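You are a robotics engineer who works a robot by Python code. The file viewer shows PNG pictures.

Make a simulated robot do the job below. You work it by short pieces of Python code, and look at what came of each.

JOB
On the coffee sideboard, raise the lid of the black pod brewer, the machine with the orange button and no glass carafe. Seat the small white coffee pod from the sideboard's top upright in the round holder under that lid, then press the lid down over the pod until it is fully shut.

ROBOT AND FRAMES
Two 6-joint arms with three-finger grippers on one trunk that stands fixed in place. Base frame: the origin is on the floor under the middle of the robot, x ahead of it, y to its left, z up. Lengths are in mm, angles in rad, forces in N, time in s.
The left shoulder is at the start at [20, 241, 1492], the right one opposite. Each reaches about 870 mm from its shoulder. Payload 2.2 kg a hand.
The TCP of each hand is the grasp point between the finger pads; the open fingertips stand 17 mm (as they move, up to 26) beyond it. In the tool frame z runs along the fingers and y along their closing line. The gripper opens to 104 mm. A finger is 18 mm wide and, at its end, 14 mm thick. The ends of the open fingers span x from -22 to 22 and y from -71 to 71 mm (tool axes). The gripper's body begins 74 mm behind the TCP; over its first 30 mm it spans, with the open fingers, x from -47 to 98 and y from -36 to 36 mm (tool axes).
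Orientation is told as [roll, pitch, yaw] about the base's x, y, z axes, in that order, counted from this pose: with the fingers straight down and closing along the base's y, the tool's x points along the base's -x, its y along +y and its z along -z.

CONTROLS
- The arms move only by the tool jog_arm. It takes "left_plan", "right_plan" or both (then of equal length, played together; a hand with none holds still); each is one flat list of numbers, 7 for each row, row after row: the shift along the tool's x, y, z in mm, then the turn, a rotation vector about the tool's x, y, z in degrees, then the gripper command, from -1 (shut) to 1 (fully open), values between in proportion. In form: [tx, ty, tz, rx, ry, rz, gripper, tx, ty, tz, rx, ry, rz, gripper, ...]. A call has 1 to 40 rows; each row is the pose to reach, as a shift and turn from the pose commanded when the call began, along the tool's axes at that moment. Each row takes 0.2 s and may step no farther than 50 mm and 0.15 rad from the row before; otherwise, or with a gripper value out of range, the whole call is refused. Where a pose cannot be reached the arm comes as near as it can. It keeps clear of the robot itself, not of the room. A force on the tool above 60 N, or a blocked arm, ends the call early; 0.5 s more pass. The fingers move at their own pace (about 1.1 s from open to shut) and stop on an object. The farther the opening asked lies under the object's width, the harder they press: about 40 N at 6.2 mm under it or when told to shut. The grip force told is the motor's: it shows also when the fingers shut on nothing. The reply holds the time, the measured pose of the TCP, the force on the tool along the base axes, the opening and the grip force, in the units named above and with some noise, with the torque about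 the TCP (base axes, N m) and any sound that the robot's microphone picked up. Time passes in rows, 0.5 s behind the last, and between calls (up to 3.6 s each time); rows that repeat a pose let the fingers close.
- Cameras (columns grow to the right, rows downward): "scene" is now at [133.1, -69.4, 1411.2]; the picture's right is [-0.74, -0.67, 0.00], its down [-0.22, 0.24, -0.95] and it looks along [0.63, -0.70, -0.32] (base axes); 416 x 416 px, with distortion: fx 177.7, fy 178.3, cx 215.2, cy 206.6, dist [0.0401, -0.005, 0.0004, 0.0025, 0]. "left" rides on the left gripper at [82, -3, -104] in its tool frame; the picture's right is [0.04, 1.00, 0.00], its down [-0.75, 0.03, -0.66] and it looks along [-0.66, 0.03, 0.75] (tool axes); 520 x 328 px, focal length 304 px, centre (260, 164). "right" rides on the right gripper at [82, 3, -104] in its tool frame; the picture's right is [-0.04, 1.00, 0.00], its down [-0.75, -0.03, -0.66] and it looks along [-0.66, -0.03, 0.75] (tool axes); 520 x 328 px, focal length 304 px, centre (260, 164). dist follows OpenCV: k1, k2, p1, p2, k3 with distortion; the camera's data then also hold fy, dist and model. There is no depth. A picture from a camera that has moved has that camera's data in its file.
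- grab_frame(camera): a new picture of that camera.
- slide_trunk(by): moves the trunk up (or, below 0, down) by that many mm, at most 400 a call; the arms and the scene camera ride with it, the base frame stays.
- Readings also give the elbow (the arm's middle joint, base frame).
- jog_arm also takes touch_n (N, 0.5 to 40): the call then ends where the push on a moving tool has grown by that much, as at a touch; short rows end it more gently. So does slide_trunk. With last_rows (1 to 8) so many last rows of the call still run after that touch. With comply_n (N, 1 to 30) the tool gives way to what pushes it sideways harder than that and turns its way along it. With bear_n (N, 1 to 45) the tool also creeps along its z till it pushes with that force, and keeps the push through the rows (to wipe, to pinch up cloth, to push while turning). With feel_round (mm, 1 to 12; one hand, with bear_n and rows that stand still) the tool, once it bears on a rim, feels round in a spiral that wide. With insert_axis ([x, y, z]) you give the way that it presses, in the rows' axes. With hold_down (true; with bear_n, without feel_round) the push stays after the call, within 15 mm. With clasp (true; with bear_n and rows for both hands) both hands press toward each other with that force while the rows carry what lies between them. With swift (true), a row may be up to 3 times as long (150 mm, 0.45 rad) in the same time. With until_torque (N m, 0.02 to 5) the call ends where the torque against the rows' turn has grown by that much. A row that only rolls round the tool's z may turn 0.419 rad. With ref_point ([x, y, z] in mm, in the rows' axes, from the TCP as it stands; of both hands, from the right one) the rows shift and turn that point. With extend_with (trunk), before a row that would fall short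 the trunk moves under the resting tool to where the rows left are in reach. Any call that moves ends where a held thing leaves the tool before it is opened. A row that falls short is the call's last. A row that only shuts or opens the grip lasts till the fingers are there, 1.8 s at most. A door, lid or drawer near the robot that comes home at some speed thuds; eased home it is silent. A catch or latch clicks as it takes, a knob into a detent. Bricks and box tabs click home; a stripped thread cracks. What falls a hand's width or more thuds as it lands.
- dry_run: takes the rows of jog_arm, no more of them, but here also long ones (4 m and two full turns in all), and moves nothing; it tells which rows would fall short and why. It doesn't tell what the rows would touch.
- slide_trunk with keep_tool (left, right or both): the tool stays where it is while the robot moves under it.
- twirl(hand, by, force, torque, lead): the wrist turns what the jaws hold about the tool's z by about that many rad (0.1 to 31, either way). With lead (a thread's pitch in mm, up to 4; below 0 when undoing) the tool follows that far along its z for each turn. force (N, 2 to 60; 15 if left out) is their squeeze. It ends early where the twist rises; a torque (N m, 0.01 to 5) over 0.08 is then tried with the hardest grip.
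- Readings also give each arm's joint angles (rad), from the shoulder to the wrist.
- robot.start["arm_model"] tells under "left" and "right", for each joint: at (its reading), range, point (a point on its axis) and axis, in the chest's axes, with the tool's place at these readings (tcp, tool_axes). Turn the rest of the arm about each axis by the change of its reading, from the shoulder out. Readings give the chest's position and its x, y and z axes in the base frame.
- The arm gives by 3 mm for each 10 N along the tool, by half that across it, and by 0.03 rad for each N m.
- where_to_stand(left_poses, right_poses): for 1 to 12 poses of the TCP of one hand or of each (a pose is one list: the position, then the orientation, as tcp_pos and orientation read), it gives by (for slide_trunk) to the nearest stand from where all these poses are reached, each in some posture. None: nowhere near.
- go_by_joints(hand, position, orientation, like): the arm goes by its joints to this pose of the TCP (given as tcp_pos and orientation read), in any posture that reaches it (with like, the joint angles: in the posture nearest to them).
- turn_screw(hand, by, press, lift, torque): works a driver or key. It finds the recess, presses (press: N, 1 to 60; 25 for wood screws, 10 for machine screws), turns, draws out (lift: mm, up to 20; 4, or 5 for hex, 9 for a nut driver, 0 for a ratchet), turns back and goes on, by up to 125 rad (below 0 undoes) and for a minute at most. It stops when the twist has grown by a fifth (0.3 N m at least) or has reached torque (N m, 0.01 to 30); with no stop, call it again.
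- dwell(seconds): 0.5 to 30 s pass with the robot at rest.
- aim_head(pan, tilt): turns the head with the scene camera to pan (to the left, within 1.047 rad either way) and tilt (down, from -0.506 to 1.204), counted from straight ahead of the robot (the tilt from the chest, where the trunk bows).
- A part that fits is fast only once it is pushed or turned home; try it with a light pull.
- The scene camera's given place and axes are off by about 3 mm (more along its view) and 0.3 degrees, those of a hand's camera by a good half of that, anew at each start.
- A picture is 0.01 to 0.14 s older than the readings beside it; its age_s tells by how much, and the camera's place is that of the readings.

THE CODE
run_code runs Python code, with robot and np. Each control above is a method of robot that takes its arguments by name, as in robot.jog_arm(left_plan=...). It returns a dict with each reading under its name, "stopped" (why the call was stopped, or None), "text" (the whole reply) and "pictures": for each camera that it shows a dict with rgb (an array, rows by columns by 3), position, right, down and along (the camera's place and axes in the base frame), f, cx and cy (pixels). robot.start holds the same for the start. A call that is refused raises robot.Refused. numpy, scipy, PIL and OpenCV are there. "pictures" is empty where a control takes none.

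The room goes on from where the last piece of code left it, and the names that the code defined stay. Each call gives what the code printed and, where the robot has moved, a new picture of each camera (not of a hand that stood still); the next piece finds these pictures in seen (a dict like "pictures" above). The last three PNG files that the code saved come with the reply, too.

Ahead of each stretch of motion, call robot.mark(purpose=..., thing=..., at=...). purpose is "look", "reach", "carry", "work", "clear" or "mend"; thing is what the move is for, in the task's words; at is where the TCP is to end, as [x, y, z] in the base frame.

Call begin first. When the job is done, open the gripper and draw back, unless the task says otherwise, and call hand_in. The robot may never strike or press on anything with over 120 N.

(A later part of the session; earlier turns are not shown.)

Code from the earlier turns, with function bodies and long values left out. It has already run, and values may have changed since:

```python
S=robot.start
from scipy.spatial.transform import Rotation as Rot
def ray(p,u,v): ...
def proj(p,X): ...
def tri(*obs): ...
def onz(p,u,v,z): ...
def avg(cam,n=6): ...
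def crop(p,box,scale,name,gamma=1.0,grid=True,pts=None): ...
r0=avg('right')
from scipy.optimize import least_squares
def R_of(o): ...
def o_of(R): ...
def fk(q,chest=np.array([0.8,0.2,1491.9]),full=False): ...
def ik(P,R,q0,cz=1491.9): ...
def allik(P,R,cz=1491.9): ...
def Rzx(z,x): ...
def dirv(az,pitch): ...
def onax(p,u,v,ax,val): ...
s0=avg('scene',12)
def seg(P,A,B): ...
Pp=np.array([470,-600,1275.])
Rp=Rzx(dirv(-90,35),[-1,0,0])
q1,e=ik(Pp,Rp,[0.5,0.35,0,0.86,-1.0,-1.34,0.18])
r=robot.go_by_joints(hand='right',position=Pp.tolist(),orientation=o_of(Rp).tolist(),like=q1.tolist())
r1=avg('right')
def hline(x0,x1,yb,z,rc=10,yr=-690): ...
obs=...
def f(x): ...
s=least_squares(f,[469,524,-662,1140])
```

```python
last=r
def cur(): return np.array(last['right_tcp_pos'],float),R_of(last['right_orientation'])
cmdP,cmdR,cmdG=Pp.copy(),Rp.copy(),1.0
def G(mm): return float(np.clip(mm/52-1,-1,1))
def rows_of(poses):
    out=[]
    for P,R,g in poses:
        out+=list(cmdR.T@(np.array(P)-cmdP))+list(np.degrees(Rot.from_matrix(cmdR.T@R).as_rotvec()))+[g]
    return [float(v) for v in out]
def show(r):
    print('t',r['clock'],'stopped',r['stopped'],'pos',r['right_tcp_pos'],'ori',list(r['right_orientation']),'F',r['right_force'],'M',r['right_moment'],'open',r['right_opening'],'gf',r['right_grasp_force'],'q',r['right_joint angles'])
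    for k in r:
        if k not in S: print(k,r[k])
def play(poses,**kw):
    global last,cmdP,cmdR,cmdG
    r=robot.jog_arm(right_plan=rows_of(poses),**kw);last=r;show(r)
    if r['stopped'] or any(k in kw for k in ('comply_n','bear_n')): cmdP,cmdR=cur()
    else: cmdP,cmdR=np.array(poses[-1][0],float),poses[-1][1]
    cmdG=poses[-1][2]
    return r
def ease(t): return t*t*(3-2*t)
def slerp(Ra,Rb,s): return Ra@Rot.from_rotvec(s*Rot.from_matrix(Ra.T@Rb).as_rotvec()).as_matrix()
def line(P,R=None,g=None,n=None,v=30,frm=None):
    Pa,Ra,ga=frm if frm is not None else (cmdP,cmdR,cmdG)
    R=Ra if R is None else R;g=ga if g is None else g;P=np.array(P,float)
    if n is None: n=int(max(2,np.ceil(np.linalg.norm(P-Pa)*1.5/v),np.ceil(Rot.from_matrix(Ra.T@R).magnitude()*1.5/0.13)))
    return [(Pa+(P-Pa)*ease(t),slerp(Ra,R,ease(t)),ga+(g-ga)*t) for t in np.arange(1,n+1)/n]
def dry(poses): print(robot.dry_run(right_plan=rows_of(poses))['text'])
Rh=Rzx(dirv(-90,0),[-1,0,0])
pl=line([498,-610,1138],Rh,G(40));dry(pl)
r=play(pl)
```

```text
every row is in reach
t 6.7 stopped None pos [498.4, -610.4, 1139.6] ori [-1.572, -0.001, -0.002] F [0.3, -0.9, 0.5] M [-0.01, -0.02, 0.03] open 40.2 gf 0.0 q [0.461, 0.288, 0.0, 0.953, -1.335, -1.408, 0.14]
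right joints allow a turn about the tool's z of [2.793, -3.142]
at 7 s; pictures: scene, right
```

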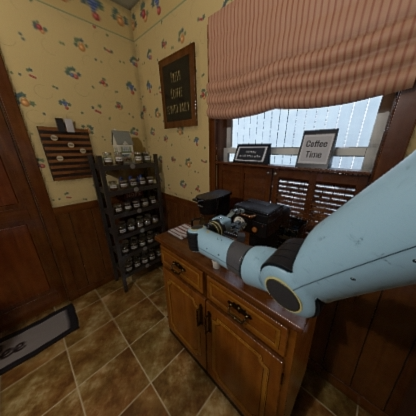

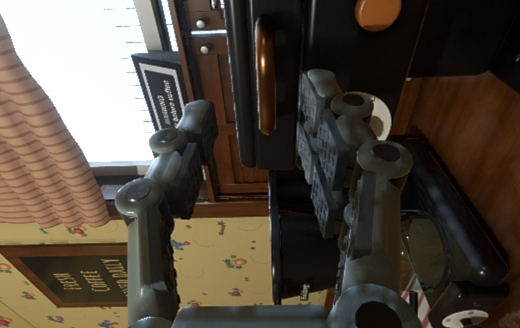

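```python
r2=avg('right');P2,R2=cur()
print({a:b for a,b in r2.items() if a!='rgb'})
obs=[(r1,[(342,30.3),(350,32.8),(363,55),(360,70),(357,85),(335,95.5),(340,98.5)]),(r0,[(112,17.7),(118,17.7),(132.2,30),(135,40),(137.5,48),(126,56.2),(131,56.1)]),(r2,[(265,50),(266,80),(267,115)])]
s=least_squares(f,[469,524,-662,1140]);print(s.x,np.round(s.fun,1))
crop(r2,(160,0,360,200),5,'a.png',0.5,pts=proj(r2,hline(*s.x)[::6]))
```

```text
{'position': array([ 416.5, -505.3, 1134.7]), 'right': array([ 0.04, -0.  , -1.  ]), 'down': array([0.76, 0.65, 0.03]), 'along': array([ 0.65, -0.76,  0.03]), 'f': 303.7, 'cx': 260.0, 'cy': 164.0, 'age_s': 0.037}
[ 469.53  526.65 -661.8  1134.75] [-0.1 -0.2 -0.9 -0.7 -0.5  0.1 -0.2  0.2  0.5  1.1  1.3  1.2  0.1  0.   0.2  0.1 -0.2]
at 7 s; pictures: a.png
```

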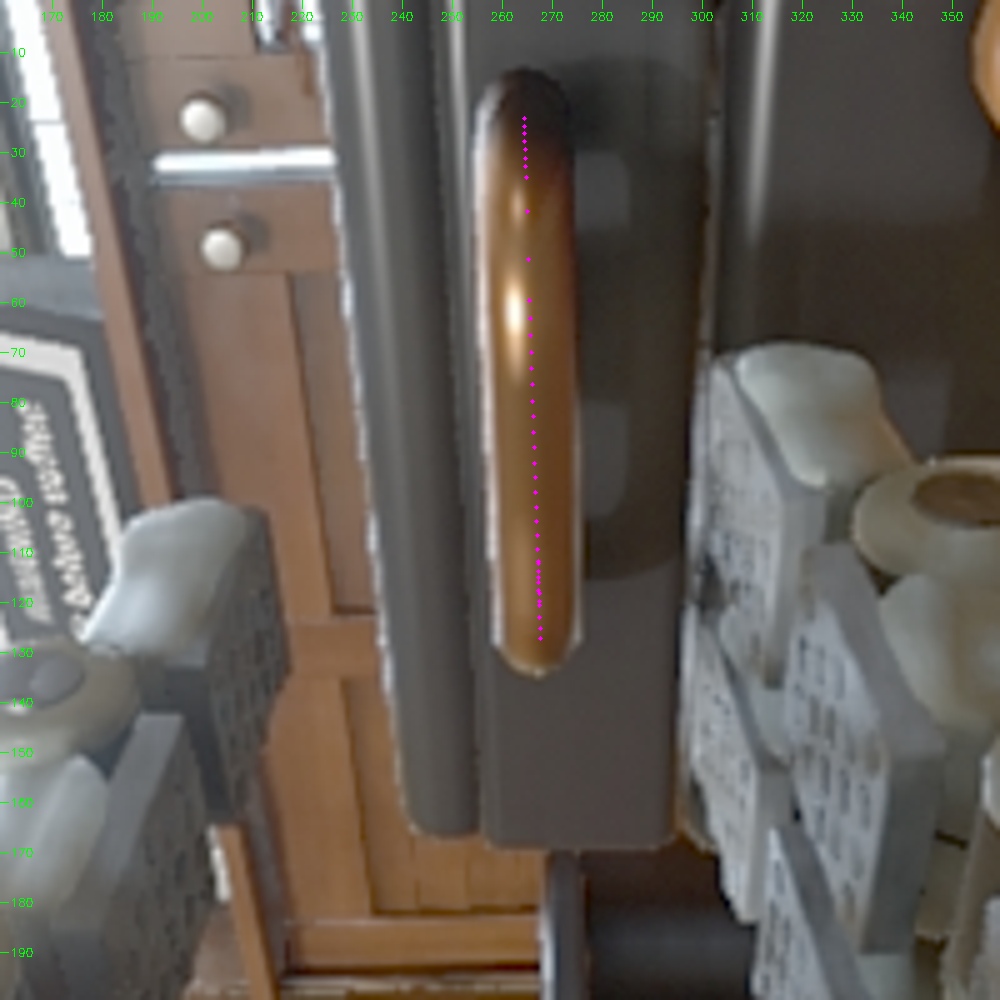

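```python
for q,zz in [((212,101),20.1),((217,131),20.1),((200,134),20.1),((301,72),-20.1),((316,101),-20.1),((296.5,150),-20.1)]:
    print(q,R2.T@(onax(r2,*q,2,P2[2]+zz)-P2))
robot.mark(purpose="reach",thing="handle of the pod brewer's lid",at=[498,-650,1135])
Pg=np.array([497.8,-649.5,1134.0])
pl=line(Pg,Rh,G(26),n=4)
r=play(pl)
if not r['stopped'] and np.linalg.norm(r['right_force'])<4:
    r=play([(Pg,Rh,G(5))])
```

```text
(212, 101) [ 13.84 -20.09  18.45]
(217, 131) [ -2.86 -20.07  18.72]
(200, 134) [ 18.01 -20.13 -13.14]
(301, 72) [25.08 20.1  20.73]
(316, 101) [ 34.46  20.04 -21.16]
(296.5, 150) [-20.63  20.15  23.93]
t 8.0 stopped None pos [497.9, -649.7, 1135.3] ori [-1.574, -0.002, -0.003] F [-0.4, -0.2, -0.3] M [-0.01, 0.01, 0.01] open 25.9 gf 0.0 q [0.508, 0.346, 0.0, 0.834, -1.312, -1.346, 0.202]
right joints allow a turn about the tool's z of [2.793, -3.142]
t 9.0 stopped None pos [497.7, -649.7, 1134.8] ori [-1.571, -0.009, -0.003] F [1.5, -1.4, 0.7] M [0.1, -0.26, 0.03] open 7.3 gf 31.1 q [0.506, 0.347, 0.0, 0.838, -1.307, -1.344, 0.208]
left_mean force [0.19, -0.21, 0.21]
right_mean force [0.16, -0.53, -0.08]
right joints allow a turn about the tool's z of [2.793, -3.142]
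at 9 s; pictures: scene, right
```

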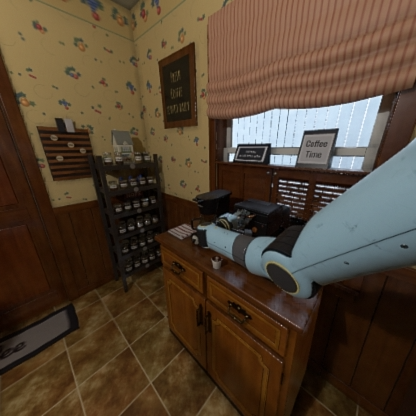

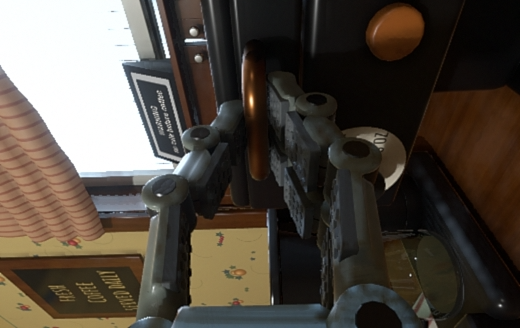

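```python
r3=avg('right');P3,R3=cur()
crop(r3,(170,20,350,220),5,'a.png',0.5,pts=proj(r3,hline(*s.x)[::6]))
def Rx(d): return Rot.from_euler('x',d,degrees=True).as_matrix()
H=np.array([497.8,-826,1118.])
def arc(th,H=H): return H+Rx(th)@(Pg-H),Rx(th)@Rh
q=np.array(last['right_joint angles'])
for th in range(0,80,10):
    P,R=arc(th);q,e=ik(P,R,q);print(th,P,q,round(e,1))
dry([(*arc(t),cmdG) for t in range(5,75,5)])
```

```text
0 [ 497.8 -649.5 1134. ] [ 0.51  0.35  0.    0.83 -1.31 -1.34  0.2 ] 0.0
10 [ 497.8  -654.96 1164.41] [ 0.46  0.41  0.    1.09 -1.03 -1.39 -0.05] 0.0
20 [ 497.8  -665.62 1193.4 ] [ 0.48  0.49  0.    1.23 -0.76 -1.48 -0.22] 0.0
30 [ 497.8  -681.15 1220.11] [ 0.54  0.58  0.    1.27 -0.51 -1.57 -0.33] 0.0
40 [ 497.8  -701.08 1243.71] [ 0.63  0.67  0.    1.23 -0.28 -1.64 -0.41] 0.0
50 [ 497.8  -724.8  1263.49] [ 0.76  0.74  0.    1.1  -0.1  -1.66 -0.5 ] 0.0
60 [ 497.8  -751.61 1278.85] [ 0.96  0.78  0.    0.85 -0.01 -1.64 -0.62] 0.0
70 [ 497.8  -780.67 1289.33] [ 1.44  0.78  0.    0.18 -0.16 -1.4  -0.76] 3.8
right hand would fall short: row 14 (row 14: the arm is stretched; short by 3.0 mm and 0.017 rad; no clear posture reaches the last pose from here; it does with the tool turned by [-0.192, -0.175, 0.07] rad about the base axes; with extend_with the robot looks for a place from which the rows are in reach)
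at 9 s; pictures: scene, a.png
```

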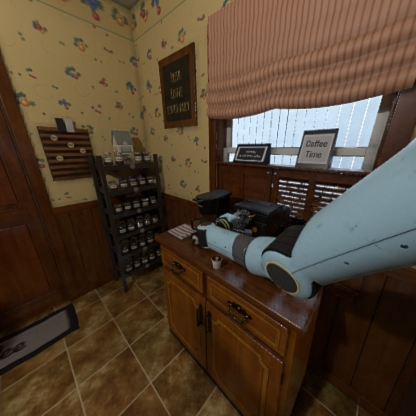

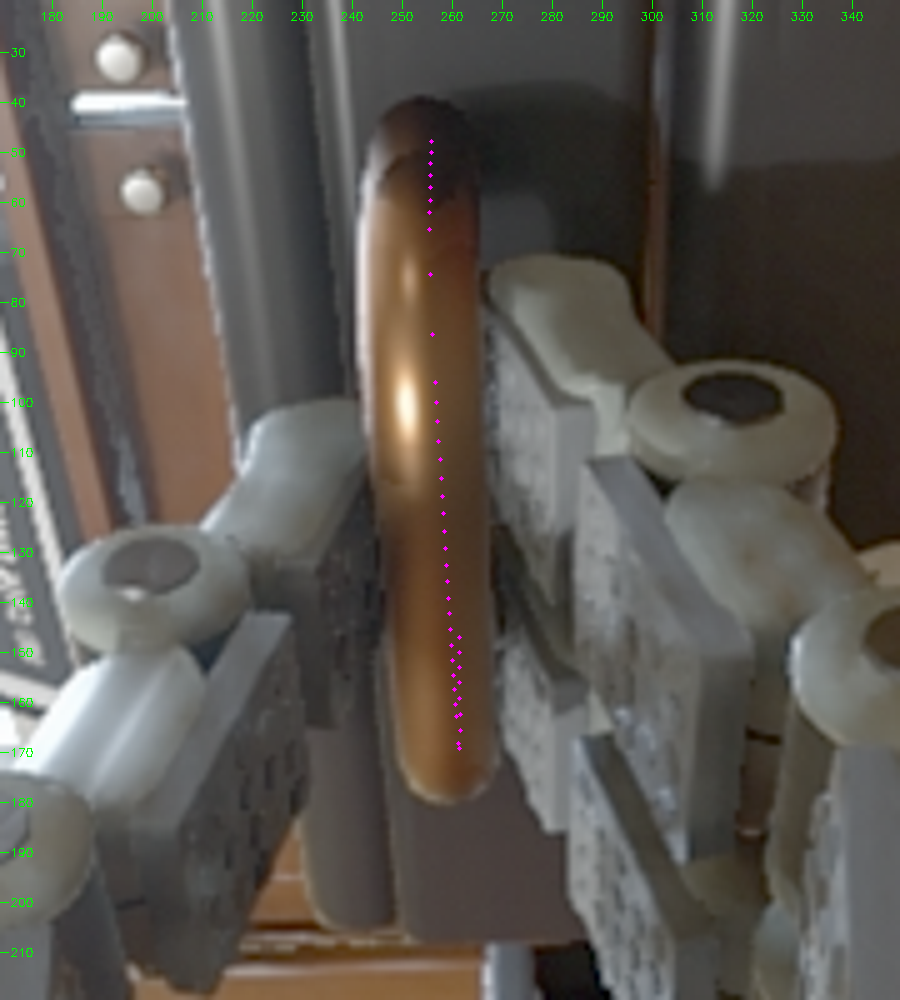

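```python
robot.mark(purpose="work",thing="lid of the pod brewer (raise)",at=[498,-820,1290])
ths=[1,2.5,4.5,7,10,13.5,17,20.5,24,27,29,30]
r=play([(*arc(t),cmdG) for t in ths],comply_n=4)
print(r['text'][:300]);print(arc(30)[0],o_of(arc(30)[1]))
```

```text
t 11.8 stopped None pos [499.1, -673.1, 1226.1] ori [-1.111, -0.002, 0.002] F [1.6, 8.3, 1.5] M [0.15, -0.17, -0.13] open 4.2 gf 26.7 q [0.522, 0.559, 0.0, 1.3, -0.588, -1.567, -0.321]
right joints allow a turn about the tool's z of [3.316, -2.618]
clock: 11.8
left_tcp_pos: [613.4, 243.1, 1200.0]
left_orientation: [-0.002, 0.002, 0.001]
left_force: [0.1, -0.6, -0.1]
left_moment: [0.03, -0.01, 0.04]
left_opening: 103.8
left_grasp_force: 0.1
left_joint angles: [0.923, 0.0, 0.0, 1.077, 0.0, -1.998, 0.0]
left_elbow: [313.5, 239.5, 1311.2]
right_tc
[ 497.8  -681.15 1220.11] [-1.05  0.    0.  ]
at 12 s; pictures: scene, right
```

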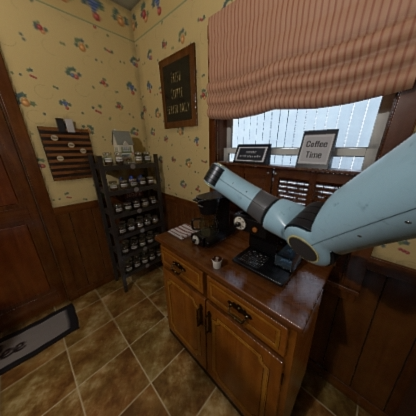

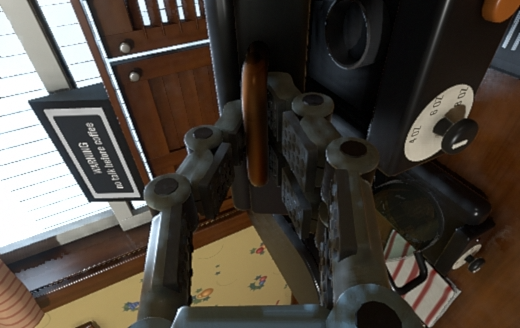

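```python
r4=avg('right');P4,R4=cur()
L0=hline(*s.x);Lt=(L0-P3)@R3
crop(r4,(170,20,350,220),5,'a.png',0.5,pts=proj(r4,(Lt@R4.T+P4)[::6]))
kn=tri((r0,148,53),(r1,383,99))[0];print(kn)
crop(r4,(290,0,520,220),4.5,'b.png',0.45,pts=proj(r4,[kn,[578.8,-690.4,1113.3]]))
crop(avg('scene'),(200,165,320,275),8,'c.png',0.5)
```

```text
[ 545.6 -672.2 1074.7]
at 12 s; pictures: a.png, b.png, c.png
```

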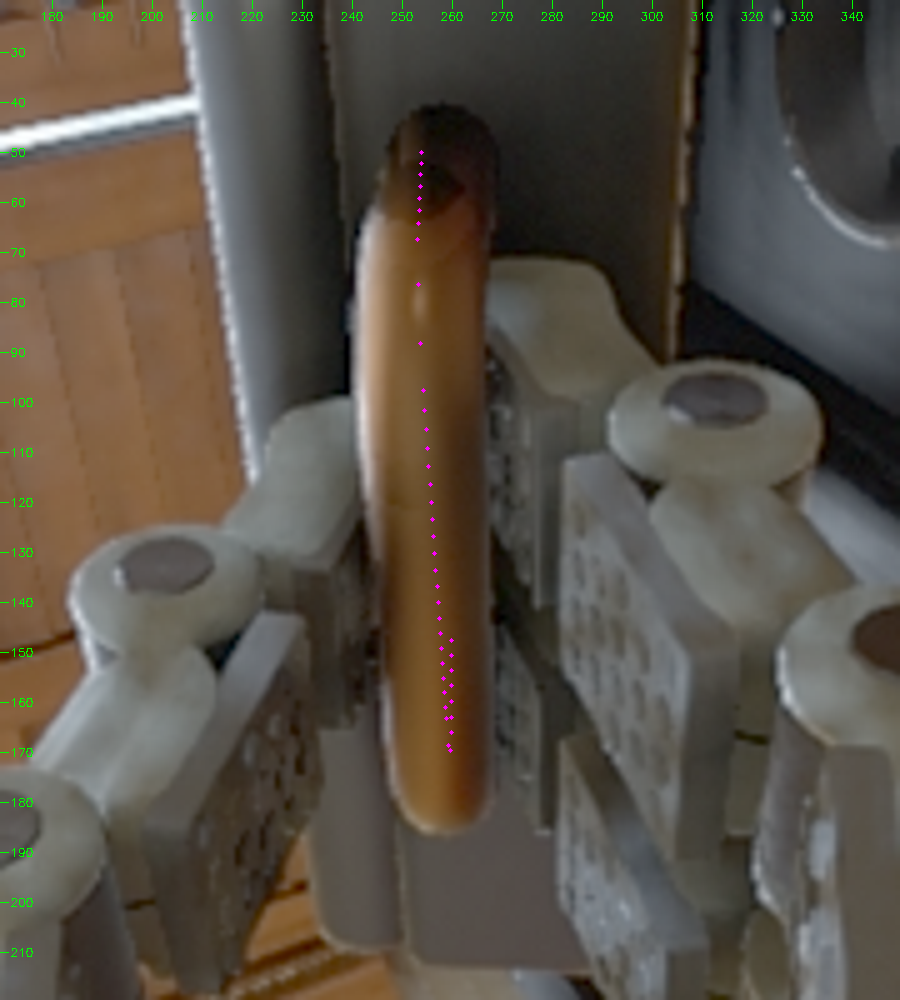

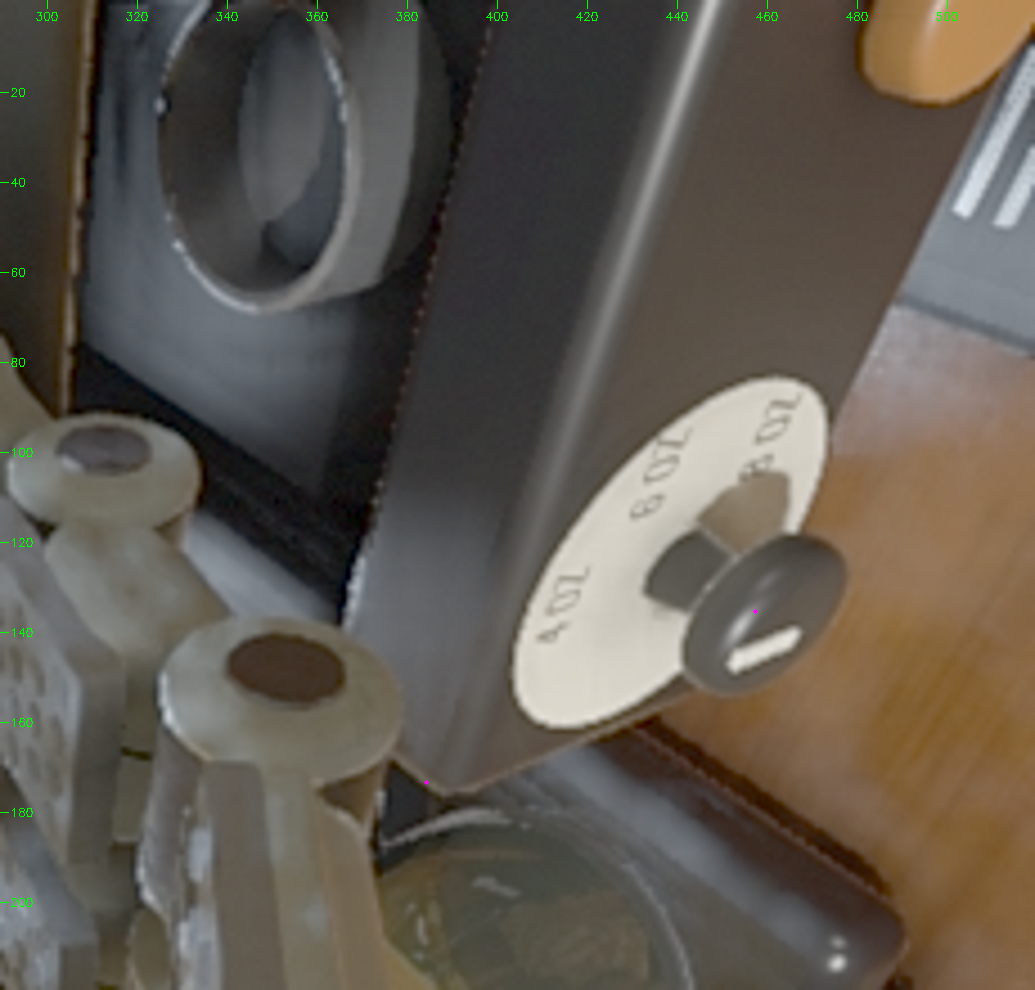

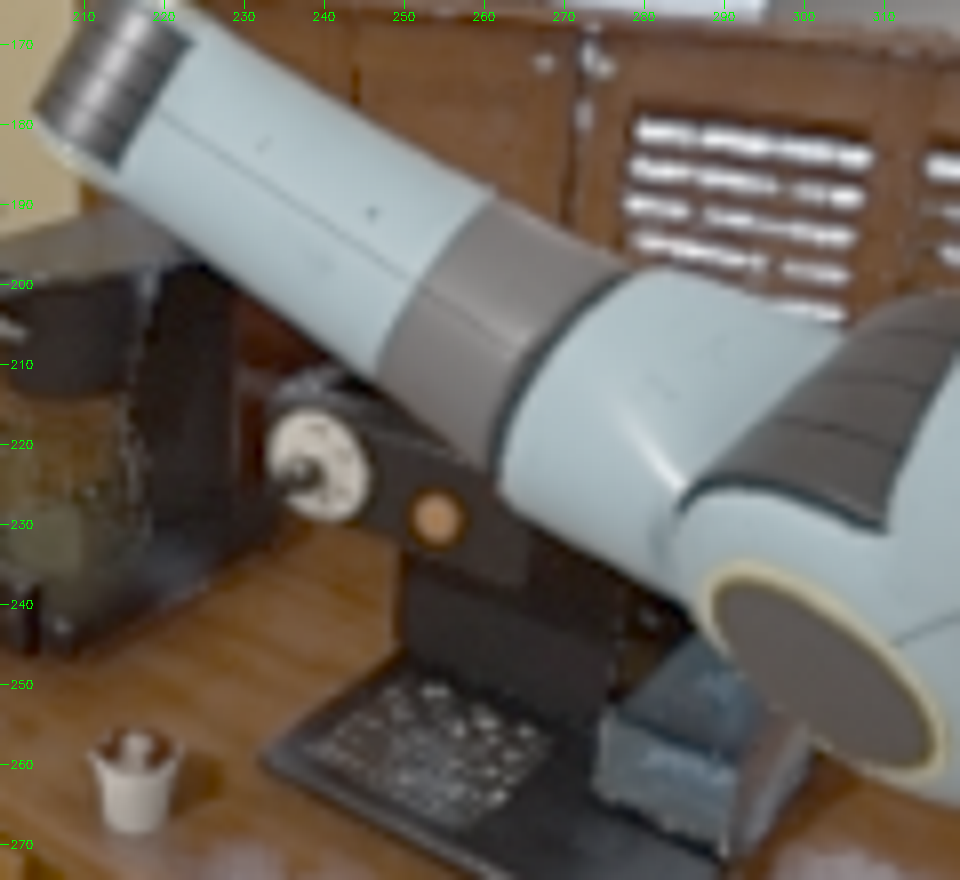

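```python
H=np.array([498.3,-825,1142.5]);B0=np.array([498.3,-661.8,1135.4])
def bar(th): return H+Rx(th)@(B0-H)
def hp(th,ph,d=11.5):
    R=Rx(ph)@Rh;return bar(th)-d*R[:,2],R
print(hp(31.4,26.3,10)[0],P4)
cmdP=P4+np.array([-0.2,-2.2,-0.4])
q=np.array(last['right_joint angles'])
for th,ph in [(45,42),(55,50),(65,55),(75,55),(85,52),(90,50),(100,42),(110,33)]:
    P,R=hp(th,ph);q,e=ik(P,R,q);print(th,ph,P,q,round(e,1))
ths=np.linspace(31.4,66,11)[1:]
pl=[(*hp(t,np.interp(t,[31.4,45,55,66],[26.3,41,49,54])),G(9)) for t in ths]
r=play(pl,touch_n=8)
```

```text
[ 498.3  -673.04 1225.9 ] [ 499.1 -673.1 1226.1]
45 42 [ 498.3  -696.03 1260.57] [ 0.66  0.68  0.    1.25 -0.25 -1.69 -0.44] 0.0
55 50 [ 498.3  -718.18 1280.92] [ 0.78  0.74  0.    1.14 -0.11 -1.71 -0.51] 0.0
65 55 [ 498.3  -743.   1296.83] [ 0.91  0.77  0.    0.98 -0.06 -1.68 -0.59] 0.0
75 55 [ 498.3  -769.31 1307.72] [ 1.01  0.78  0.    0.84 -0.1  -1.61 -0.65] 0.0
85 52 [ 498.3  -796.62 1313.52] [ 1.08  0.78  0.    0.71 -0.18 -1.5  -0.67] 0.0
90 50 [ 498.3  -810.51 1314.51] [ 1.12  0.78  0.    0.64 -0.22 -1.43 -0.67] 0.0
100 42 [ 498.3  -837.8  1312.15] [ 1.12  0.78  0.    0.57 -0.34 -1.28 -0.62] 0.0
110 33 [ 498.3  -864.5  1304.55] [ 1.14  0.77  0.    0.43 -0.53 -1.08 -0.51] 0.0
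t 16.4 stopped None pos [498.1, -744.2, 1297.8] ori [-0.629, 0.0, -0.003] F [2.4, 3.2, 4.5] M [0.1, -0.1, 0.05] open 9.9 gf 0.1 q [0.901, 0.775, 0.0, 0.988, -0.07, -1.676, -0.586]
right joints allow a turn about the tool's z of [3.491, -2.269]
at 16 s; pictures: scene, right
```

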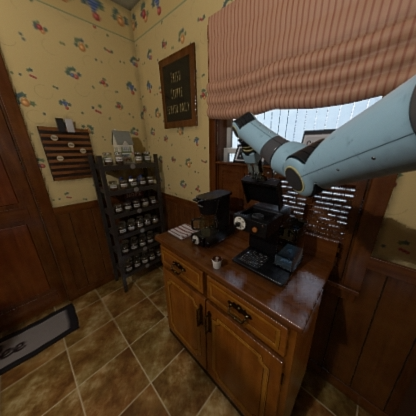

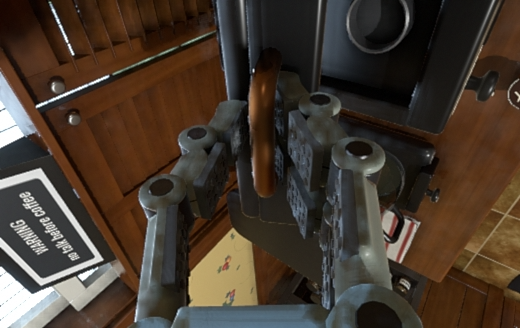

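```python
r5=avg('right');P5,R5=cur();s5=avg('scene',10)
crop(r5,(170,20,350,240),4.5,'a.png',0.5,pts=proj(r5,(Lt@R5.T+P5)[::6]))
crop(r5,(290,0,520,160),4.5,'b.png',0.45,pts=proj(r5,[kn,[578.8,-690.4,1113.3]]))
crop(s5,(215,140,315,245),9,'c.png',0.45)
```

```text
at 16 s; pictures: a.png, b.png, c.png
```

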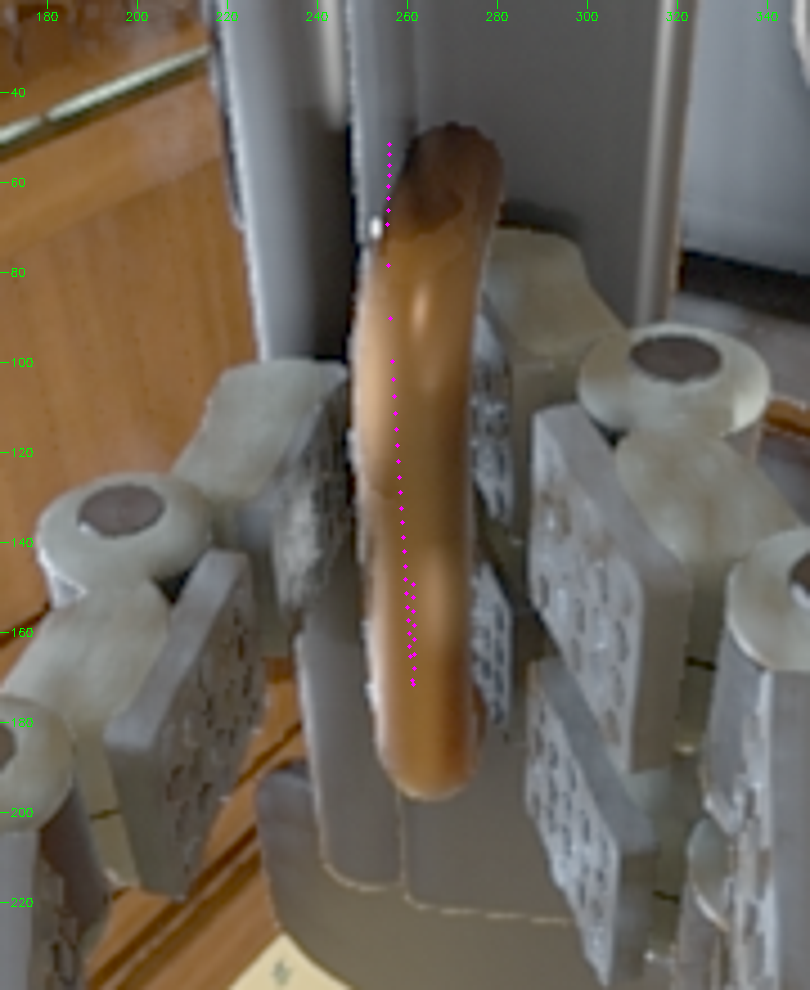

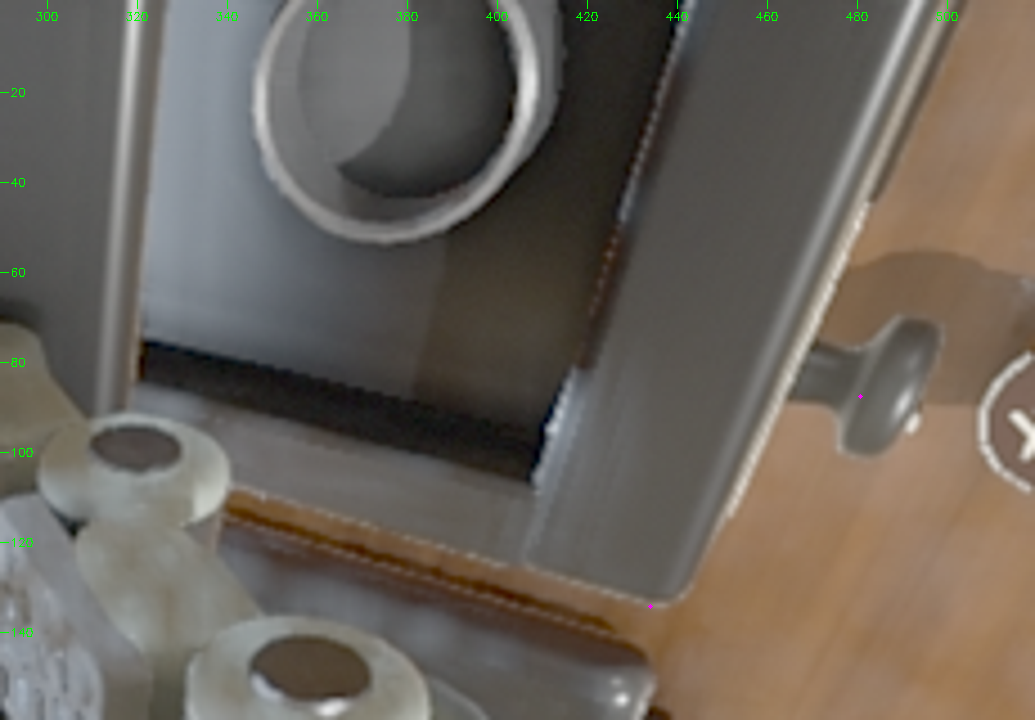

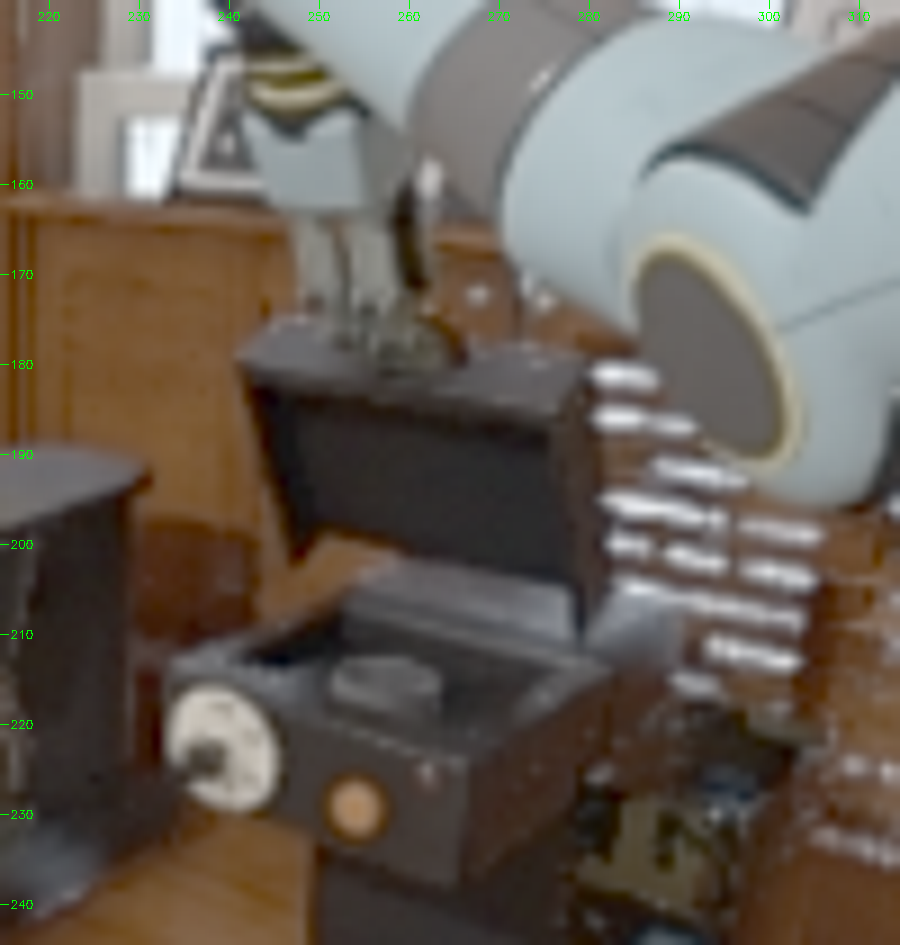

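```python
feats=[([581,-688,1148],[(255,167),(248,206),(250,211),(259.5,218.5)]),
([581,-692,1158],[(241.5,166),(230,203),(233,207),(242,214)]),
([527,-660,1135],[(267,135),(259,180),(258,186),(264.5,197.5)]),
([465,-688,1135],[(264,13),(254,39),(258,40),(270,47)])]
pics=[r2,r3,r4,r5]
def fh(x):
    Hh=np.array([0,x[0],x[1]]);th=[0]+list(x[2:1+len(pics)]);out=[]
    for k,(X0,uv) in enumerate(feats):
        X=x[1+len(pics)+3*k:4+len(pics)+3*k];out+=list((X-X0)/np.array([1,3,3]))
        for p,t,q in zip(pics,th,uv):
            if q is not None: out+=list(proj(p,Hh+Rx(t)@(X-Hh))[0]-q)
    return out
sh=least_squares(fh,np.r_[-825,1142,0,32,66,np.array([a for a,b in feats]).ravel()])
print(sh.x,np.round(sh.fun,1));J=sh.jac;print(np.sqrt(np.diag(np.linalg.inv(J.T@J)))[:5])
H=np.array([498.3,*sh.x[:2]])
for P,R,t in [(P3,R3,sh.x[2]),(P4,R4,sh.x[3]),(P5,R5,sh.x[4])]: print(t,bar(t),R.T@(bar(t)-P))
```

```text
[-834.37 1149.12    0.37   30.19   62.74  580.66 -689.74 1145.5   580.73 -692.63 1157.93  526.9  -660.37 1135.24  464.29 -689.6  1134.75] [-0.3 -0.6 -0.8  0.6  1.5  0.4  0.1  0.1 -0.8 -1.2 -0.4 -0.3 -0.2 -0.  -0.9  0.7  1.4  0.6  0.1 -0.3 -0.5 -0.7 -0.1 -0.1  0.1  0.   0.  -0.4 -0.3
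  0.2  0.5  0.2 -0.1 -0.7 -0.5 -0.1  0.1  0.6 -0.9 -2.2 -0.3  0.4  0.9  1.6]
[2.23 1.32 0.16 0.49 0.99]
0.3676670398916959 [ 498.3  -661.72 1136.51] [-0.65 -1.7  12.01]
30.18644148174857 [ 498.3  -678.31 1224.03] [ 0.81 -0.46  5.58]
62.7392493270673 [ 498.3  -743.13 1296.24] [-0.2   1.78  0.64]
at 16 s; pictures: none, as the robot has not moved
```

```python
ths=np.linspace(62.7,96,12)[1:]
pl=[(*hp(t,np.interp(t,[62.7,75,85,96],[54,55,51,44]),np.interp(t,[62.7,70,96],[0.6,10,12])),G(9)) for t in ths]
q=np.array(last['right_joint angles'])
for P,R,g in pl[::2]:
    q,e=ik(P,R,q);print(P,q,round(e,1))
d=robot.dry_run(right_plan=rows_of(pl));print(d['text'])
if 'every row' in d['text']: r=play(pl,touch_n=5)
```

```text
[ 498.3  -748.3  1304.45] [ 0.93  0.77  0.    0.96 -0.08 -1.67 -0.6 ] 0.0
[ 498.3  -761.54 1317.03] [ 1.    0.78  0.    0.89 -0.1  -1.65 -0.64] 0.0
[ 498.3  -778.35 1323.49] [ 1.06  0.78  0.    0.8  -0.14 -1.59 -0.67] 0.0
[ 498.3  -795.47 1327.9 ] [ 1.1   0.78  0.    0.73 -0.19 -1.52 -0.68] 0.0
[ 498.3  -812.75 1330.23] [ 1.12  0.78  0.    0.68 -0.25 -1.44 -0.68] 0.0
[ 498.3  -830.14 1330.51] [ 1.14  0.78  0.    0.61 -0.32 -1.35 -0.66] 0.0
every row is in reach
t 21.0 stopped stopped in row 11 (right hand): the force on the tool changed by as much as was asked; the commanded pose now lies on the row's line, as far along as the tool got pos [498.5, -829.6, 1328.9] ori [-0.791, 0.004, -0.001] F [1.8, 1.5, -1.9] M [0.03, -0.1, 0.0] open 9.9 gf 1.2 q [1.138, 0.782, 0.0, 0.614, -0.312, -1.36, -0.667]
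right joints allow a turn about the tool's z of [3.665, -2.269]
stopped in row 11 (right hand) the force on the tool changed by as much as was asked; the commanded pose now lies on the row's line, as far along as the tool got
at 21 s; pictures: scene, right
```

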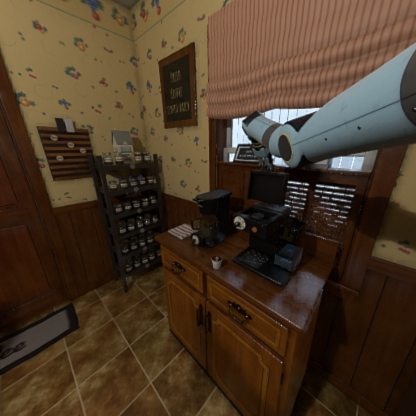

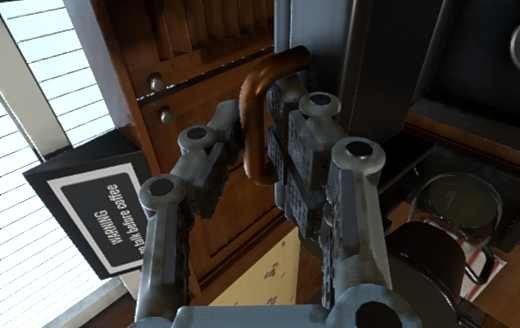

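```python
r6=avg('right');P6,R6=cur()
def hl(th): return (L0-H)@Rx(th).T+H
def lidangle(p,pts):
    best=[]
    for th in np.arange(-2,125,.25):
        uv=proj(p,hl(th));best.append((np.mean([np.linalg.norm(uv-q,axis=1).min() for q in pts]),th))
    return min(best)
print(lidangle(r6,[(253,100),(255,150),(298,57),(275,65)]))
robot.mark(purpose="clear",thing="handle of the pod brewer's lid",at=[498,-795,1364])
Pb=P6-50*R6[:,2]
pl=[(P6-d*R6[:,2],R6,G(g)) for d,g in [(3,13),(12,15),(26,20),(42,28),(50,34)]]
r=play(pl)
```

```text
(np.float64(1.4320041036947166), np.float64(95.75))
t 22.7 stopped None pos [496.5, -790.3, 1365.0] ori [-0.792, 0.009, -0.001] F [0.4, 0.7, 0.6] M [-0.03, 0.02, 0.01] open 34.6 gf 0.1 q [1.058, 0.777, 0.0, 0.873, -0.274, -1.566, -0.688]
right joints allow a turn about the tool's z of [3.665, -2.269]
at 23 s; pictures: scene, right
```

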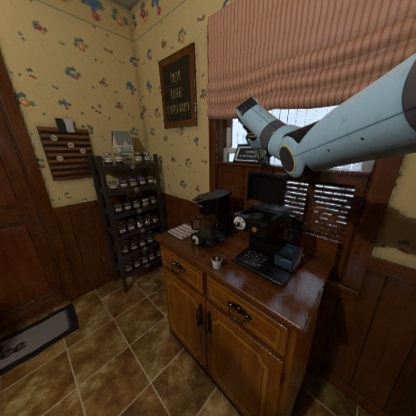

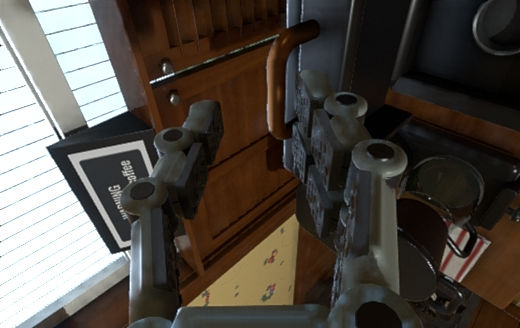

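```python
r7=avg('right');P7,R7=cur();s7=avg('scene',10)
print(lidangle(r7,[(276,75),(276,110),(310,29.5),(293,36)]))
print(np.abs(r7['rgb']-seen['right']['rgb'])[20:140,260:330].mean())
crop(r7,(250,0,520,160),4,'a.png',0.5)
crop(r5,(335,0,425,65),11,'b.png',0.6)
crop(r4,(315,0,395,80),11,'c.png',0.45)
```

```text
(np.float64(0.1911410834225663), np.float64(90.5))
1.9874470899470902
at 23 s; pictures: a.png, b.png, c.png
```

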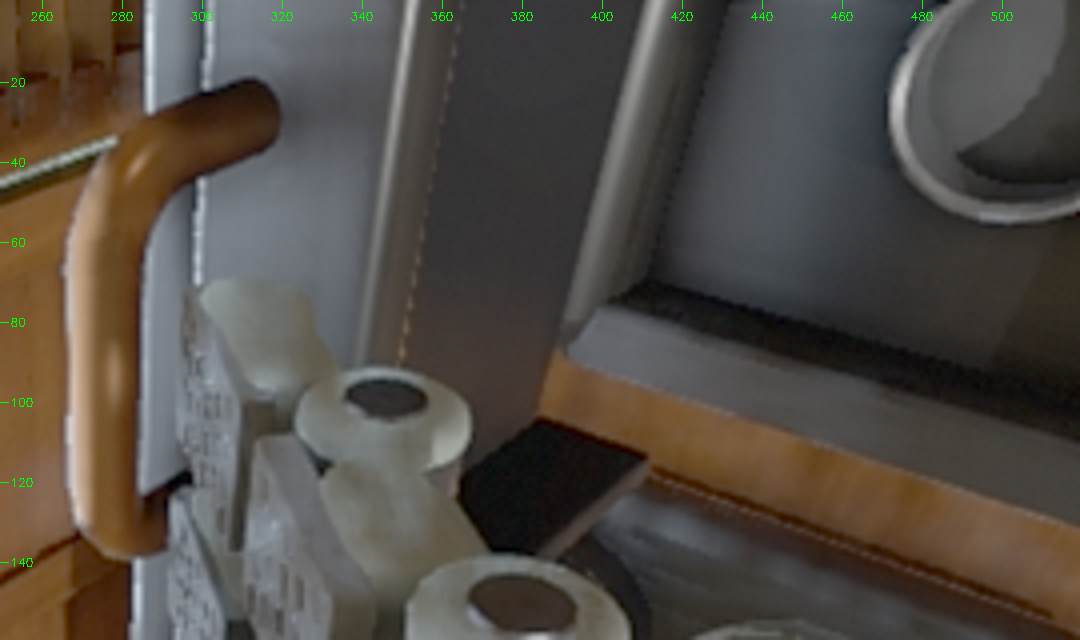

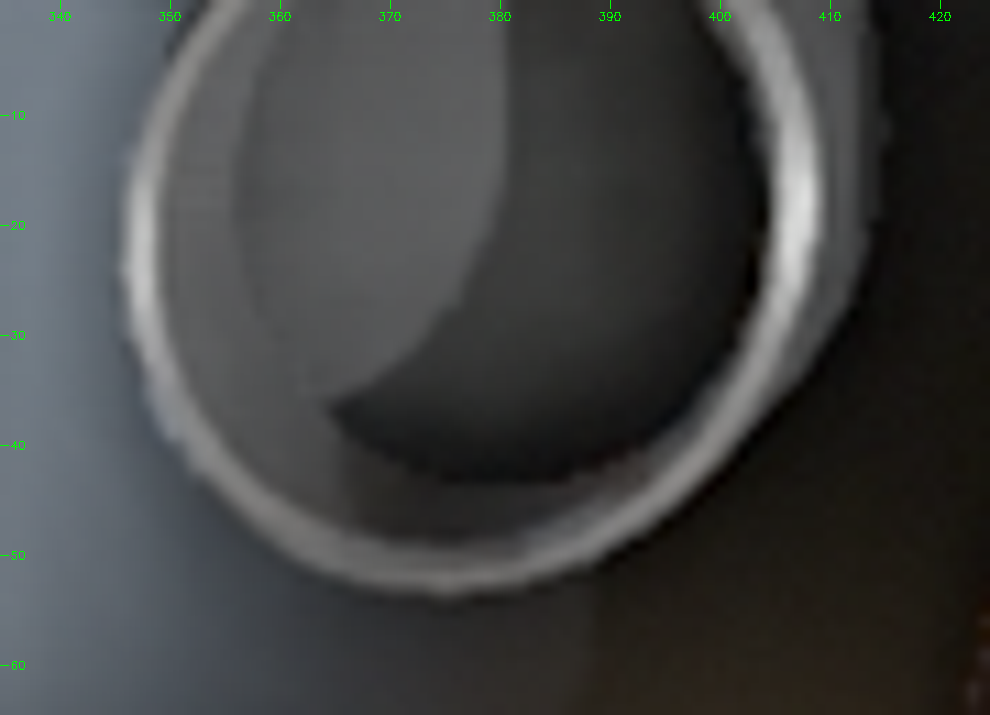

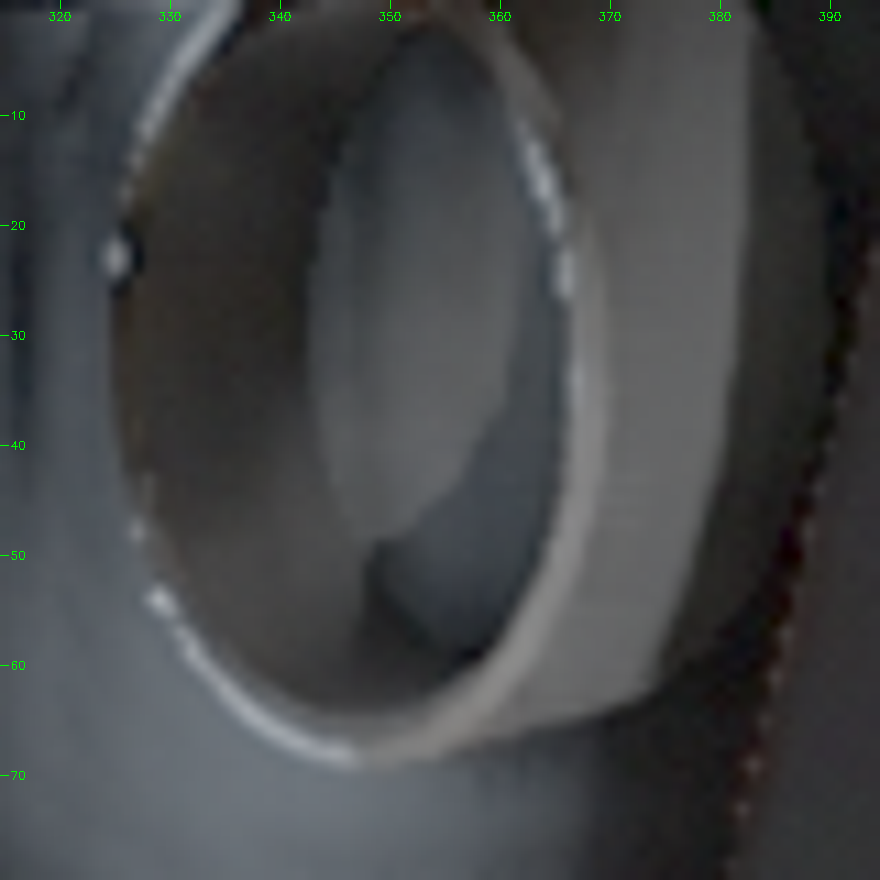

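```python
def circ(c,rad,n=360):
    t=np.linspace(0,2*np.pi,n,endpoint=False);return np.array(c)+rad*np.stack([np.cos(t),np.sin(t),0*t],1)
def cres(c,rad,obs):
    out=[]
    for p,pts in obs:
        uv=proj(p,circ(c,rad))
        for q in pts:
            q=np.array(q,float);i=np.argmin(np.linalg.norm(uv-q,axis=1));d=uv[(i+1)%360]-uv[i-1];d/=np.linalg.norm(d);e=q-uv[i];out.append(d[0]*e[1]-d[1]*e[0])
    return out
ob=[(r4,[(334,1),(328,11),(325.5,23),(326,35),(329.5,53),(336,63.5),(347,67),(357,63),(364.5,52),(367.8,35),(366,20),(361,7)]),
(r5,[(355,0.5),(349.5,11),(347.3,23),(350.5,37),(360,47.5),(375,51.5),(388,48.7),(400,39.3),(406,27),(407,17),(404.5,6)]),
(r7,[(485,2),(477,13),(474,26),(478,40),(488,50),(502,53.3),(516,51)])]
sr=least_squares(lambda x:cres(x[:3],x[3],ob),[498,-760,1115,26]);print('rim',sr.x,np.round(sr.fun,1))
ob2=[(r4,[(350,4),(345,14),(342.7,30),(344.5,43),(349,53),(356,59)]),(r5,[(359,3),(355.7,18),(359,31),(368,40),(380,43.5),(390,41.5)])]
sf=least_squares(lambda x:cres([*sr.x[:2],x[0]],x[1],ob2),[1090,24]);print('floor',sf.x,np.round(sf.fun,1))
print('well front-far top corner',tri((r4,365.5,138),(r5,408,109)))
print('well back-far top',onz(r7,402,76,1115),'floor',onz(r7,413,70,1090))
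obp=[(r1,[(477,121),(480,110),(488,104),(498,101.5),(508,103.7),(517,110),(480,130),(488,137),(499,140),(510,138.3),(518,133)]),(r0,[(190.3,52),(202,64),(213.3,53),(196,43.3),(194,60),(210,61)]),(r5,[(507,93),(510,84),(517,78),(510,102),(517,108)])]
sp=least_squares(lambda x:cres(x[:3],x[3],obp)+list(proj(s0,x[:3])[0]-[216.2,258]),[613,-612,903,24]);print('pod',sp.x,np.round(sp.fun,1))
sp2=least_squares(lambda x:cres(x[:3],x[3],obp),[613,-612,903,24]);print('pod',sp2.x,np.round(sp2.fun,1))
crop(s7,(204,248,230,274),30,'a.png',0.6,pts=np.r_[proj(s7,circ(sp.x[:3],sp.x[3],24)),proj(s7,circ(sp.x[:3]-[0,0,45],18,24))])
crop(s7,(215,150,315,245),9,'c.png',0.45,pts=proj(s7,circ(sr.x[:3],sr.x[3],16)))
```

```text
rim [ 495.73 -762.37 1109.21   24.56] [ 0.5  0.3 -0.3 -1.   0.2  1.2  0.1  0.2  0.3  0.2 -0.2 -0.   0.2 -0.2 -0.1 -0.  -0.3 -0.8 -0.4  0.1 -0.  -0.2 -0.5  0.4  0.4 -0.3 -0.9  0.4  0.6
  0.2]
floor [1093.07   22.78] [-0.6 -0.6 -0.4  0.1  0.7  0.7  1.4  0.8  0.4 -0.5 -0.8 -1.2]
well front-far top corner (array([ 562.9, -717.5, 1111.8]), [0.4, 0.4])
well back-far top [ 561.1 -831.6 1115. ] floor [ 562.4 -830.8 1090. ]
pod [ 614.06 -613.03  897.95   25.51] [-0.8 -0.4 -0.3  0.2 -0.2 -0.7 -0.2  0.4  0.5  0.4  0.2  1.2  1.1 -0.1 -0.5  1.3  0.1 -0.2  1.1  1.1 -1.3 -0.9  0.4  1. ]
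pod [ 614.32 -613.09  897.35   25.51] [-0.7 -0.3 -0.2  0.2 -0.3 -0.8 -0.1  0.4  0.6  0.4  0.2  1.3  1.1 -0.1 -0.5  1.3  0.  -0.3  1.   1.1 -1.3 -0.9]
at 23 s; pictures: a.png, c.png
```

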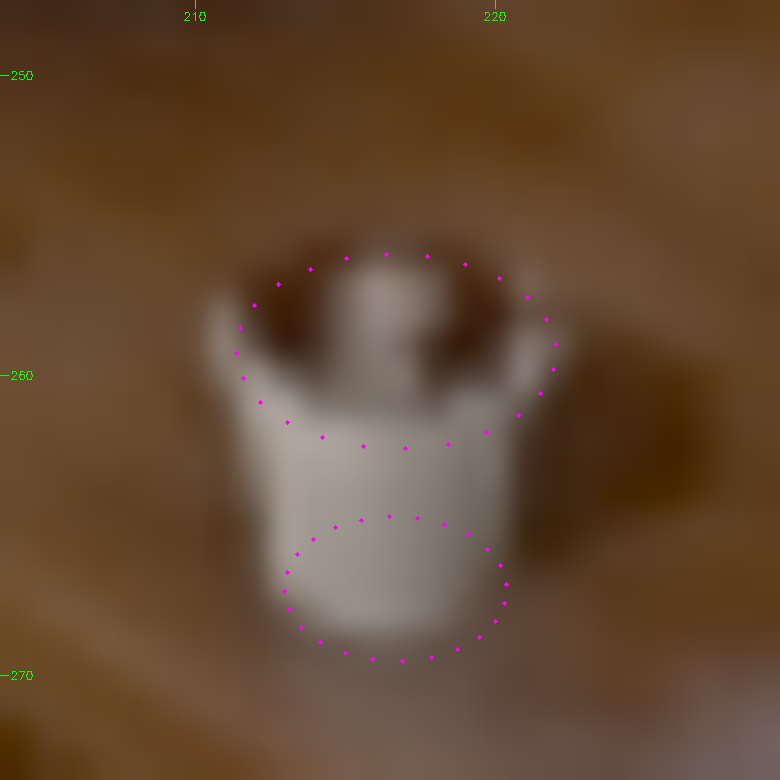

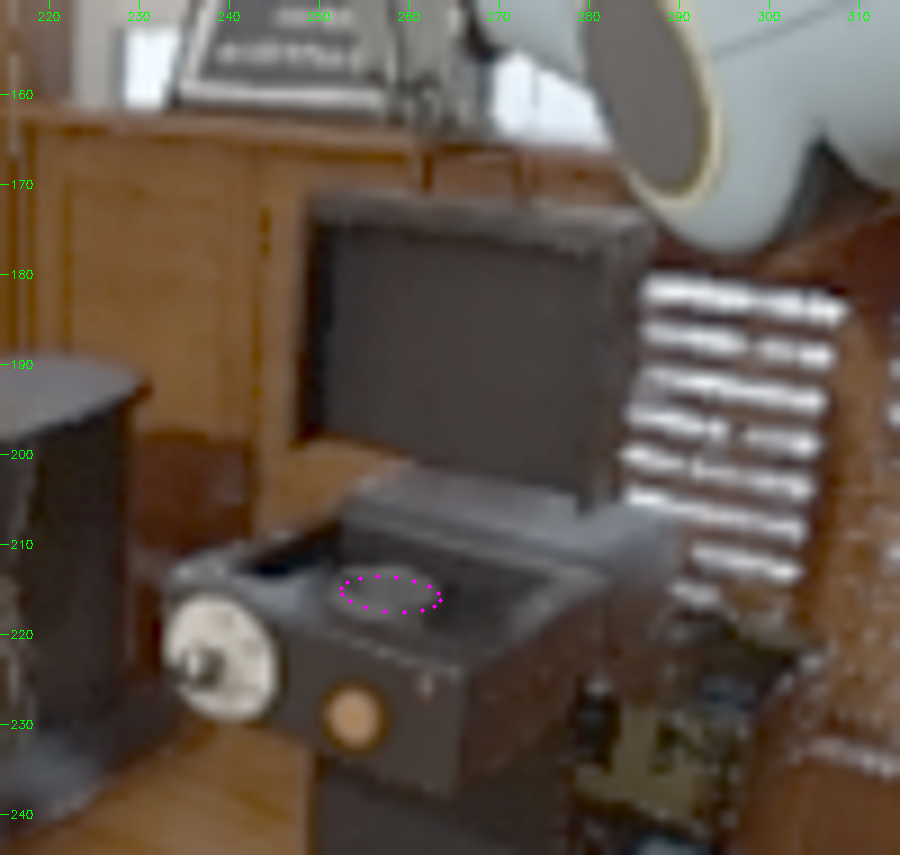

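```python
robot.mark(purpose="look",thing="room under the left arm before lowering the trunk",at=[float(v) for v in P7])
r=robot.aim_head(pan=0.6,tilt=0.6);last=r
s8=avg('scene',3)
crop(s8,(0,0,416,416),2.4,'a.png',0.6)
print({a:b for a,b in s8.items() if a!='rgb'})
r8=avg('right',3);crop(r8,(250,0,520,160),4,'b.png',0.5,pts=proj(r8,hl(90.5)[::6]))
```

```text
{'position': array([ 143.7,   49.7, 1386.8]), 'right': array([ 0.56, -0.83, -0.  ]), 'down': array([-0.47, -0.32, -0.83]), 'along': array([ 0.68,  0.47, -0.56]), 'f': 177.7, 'cx': 215.2, 'cy': 206.6, 'fy': 178.3, 'dist': array([ 0.04, -0.01,  0.  ,  0.  ,  0.  ]), 'model': 'radial', 'age_s': 0.047}
at 25 s; pictures: scene, a.png, b.png
```

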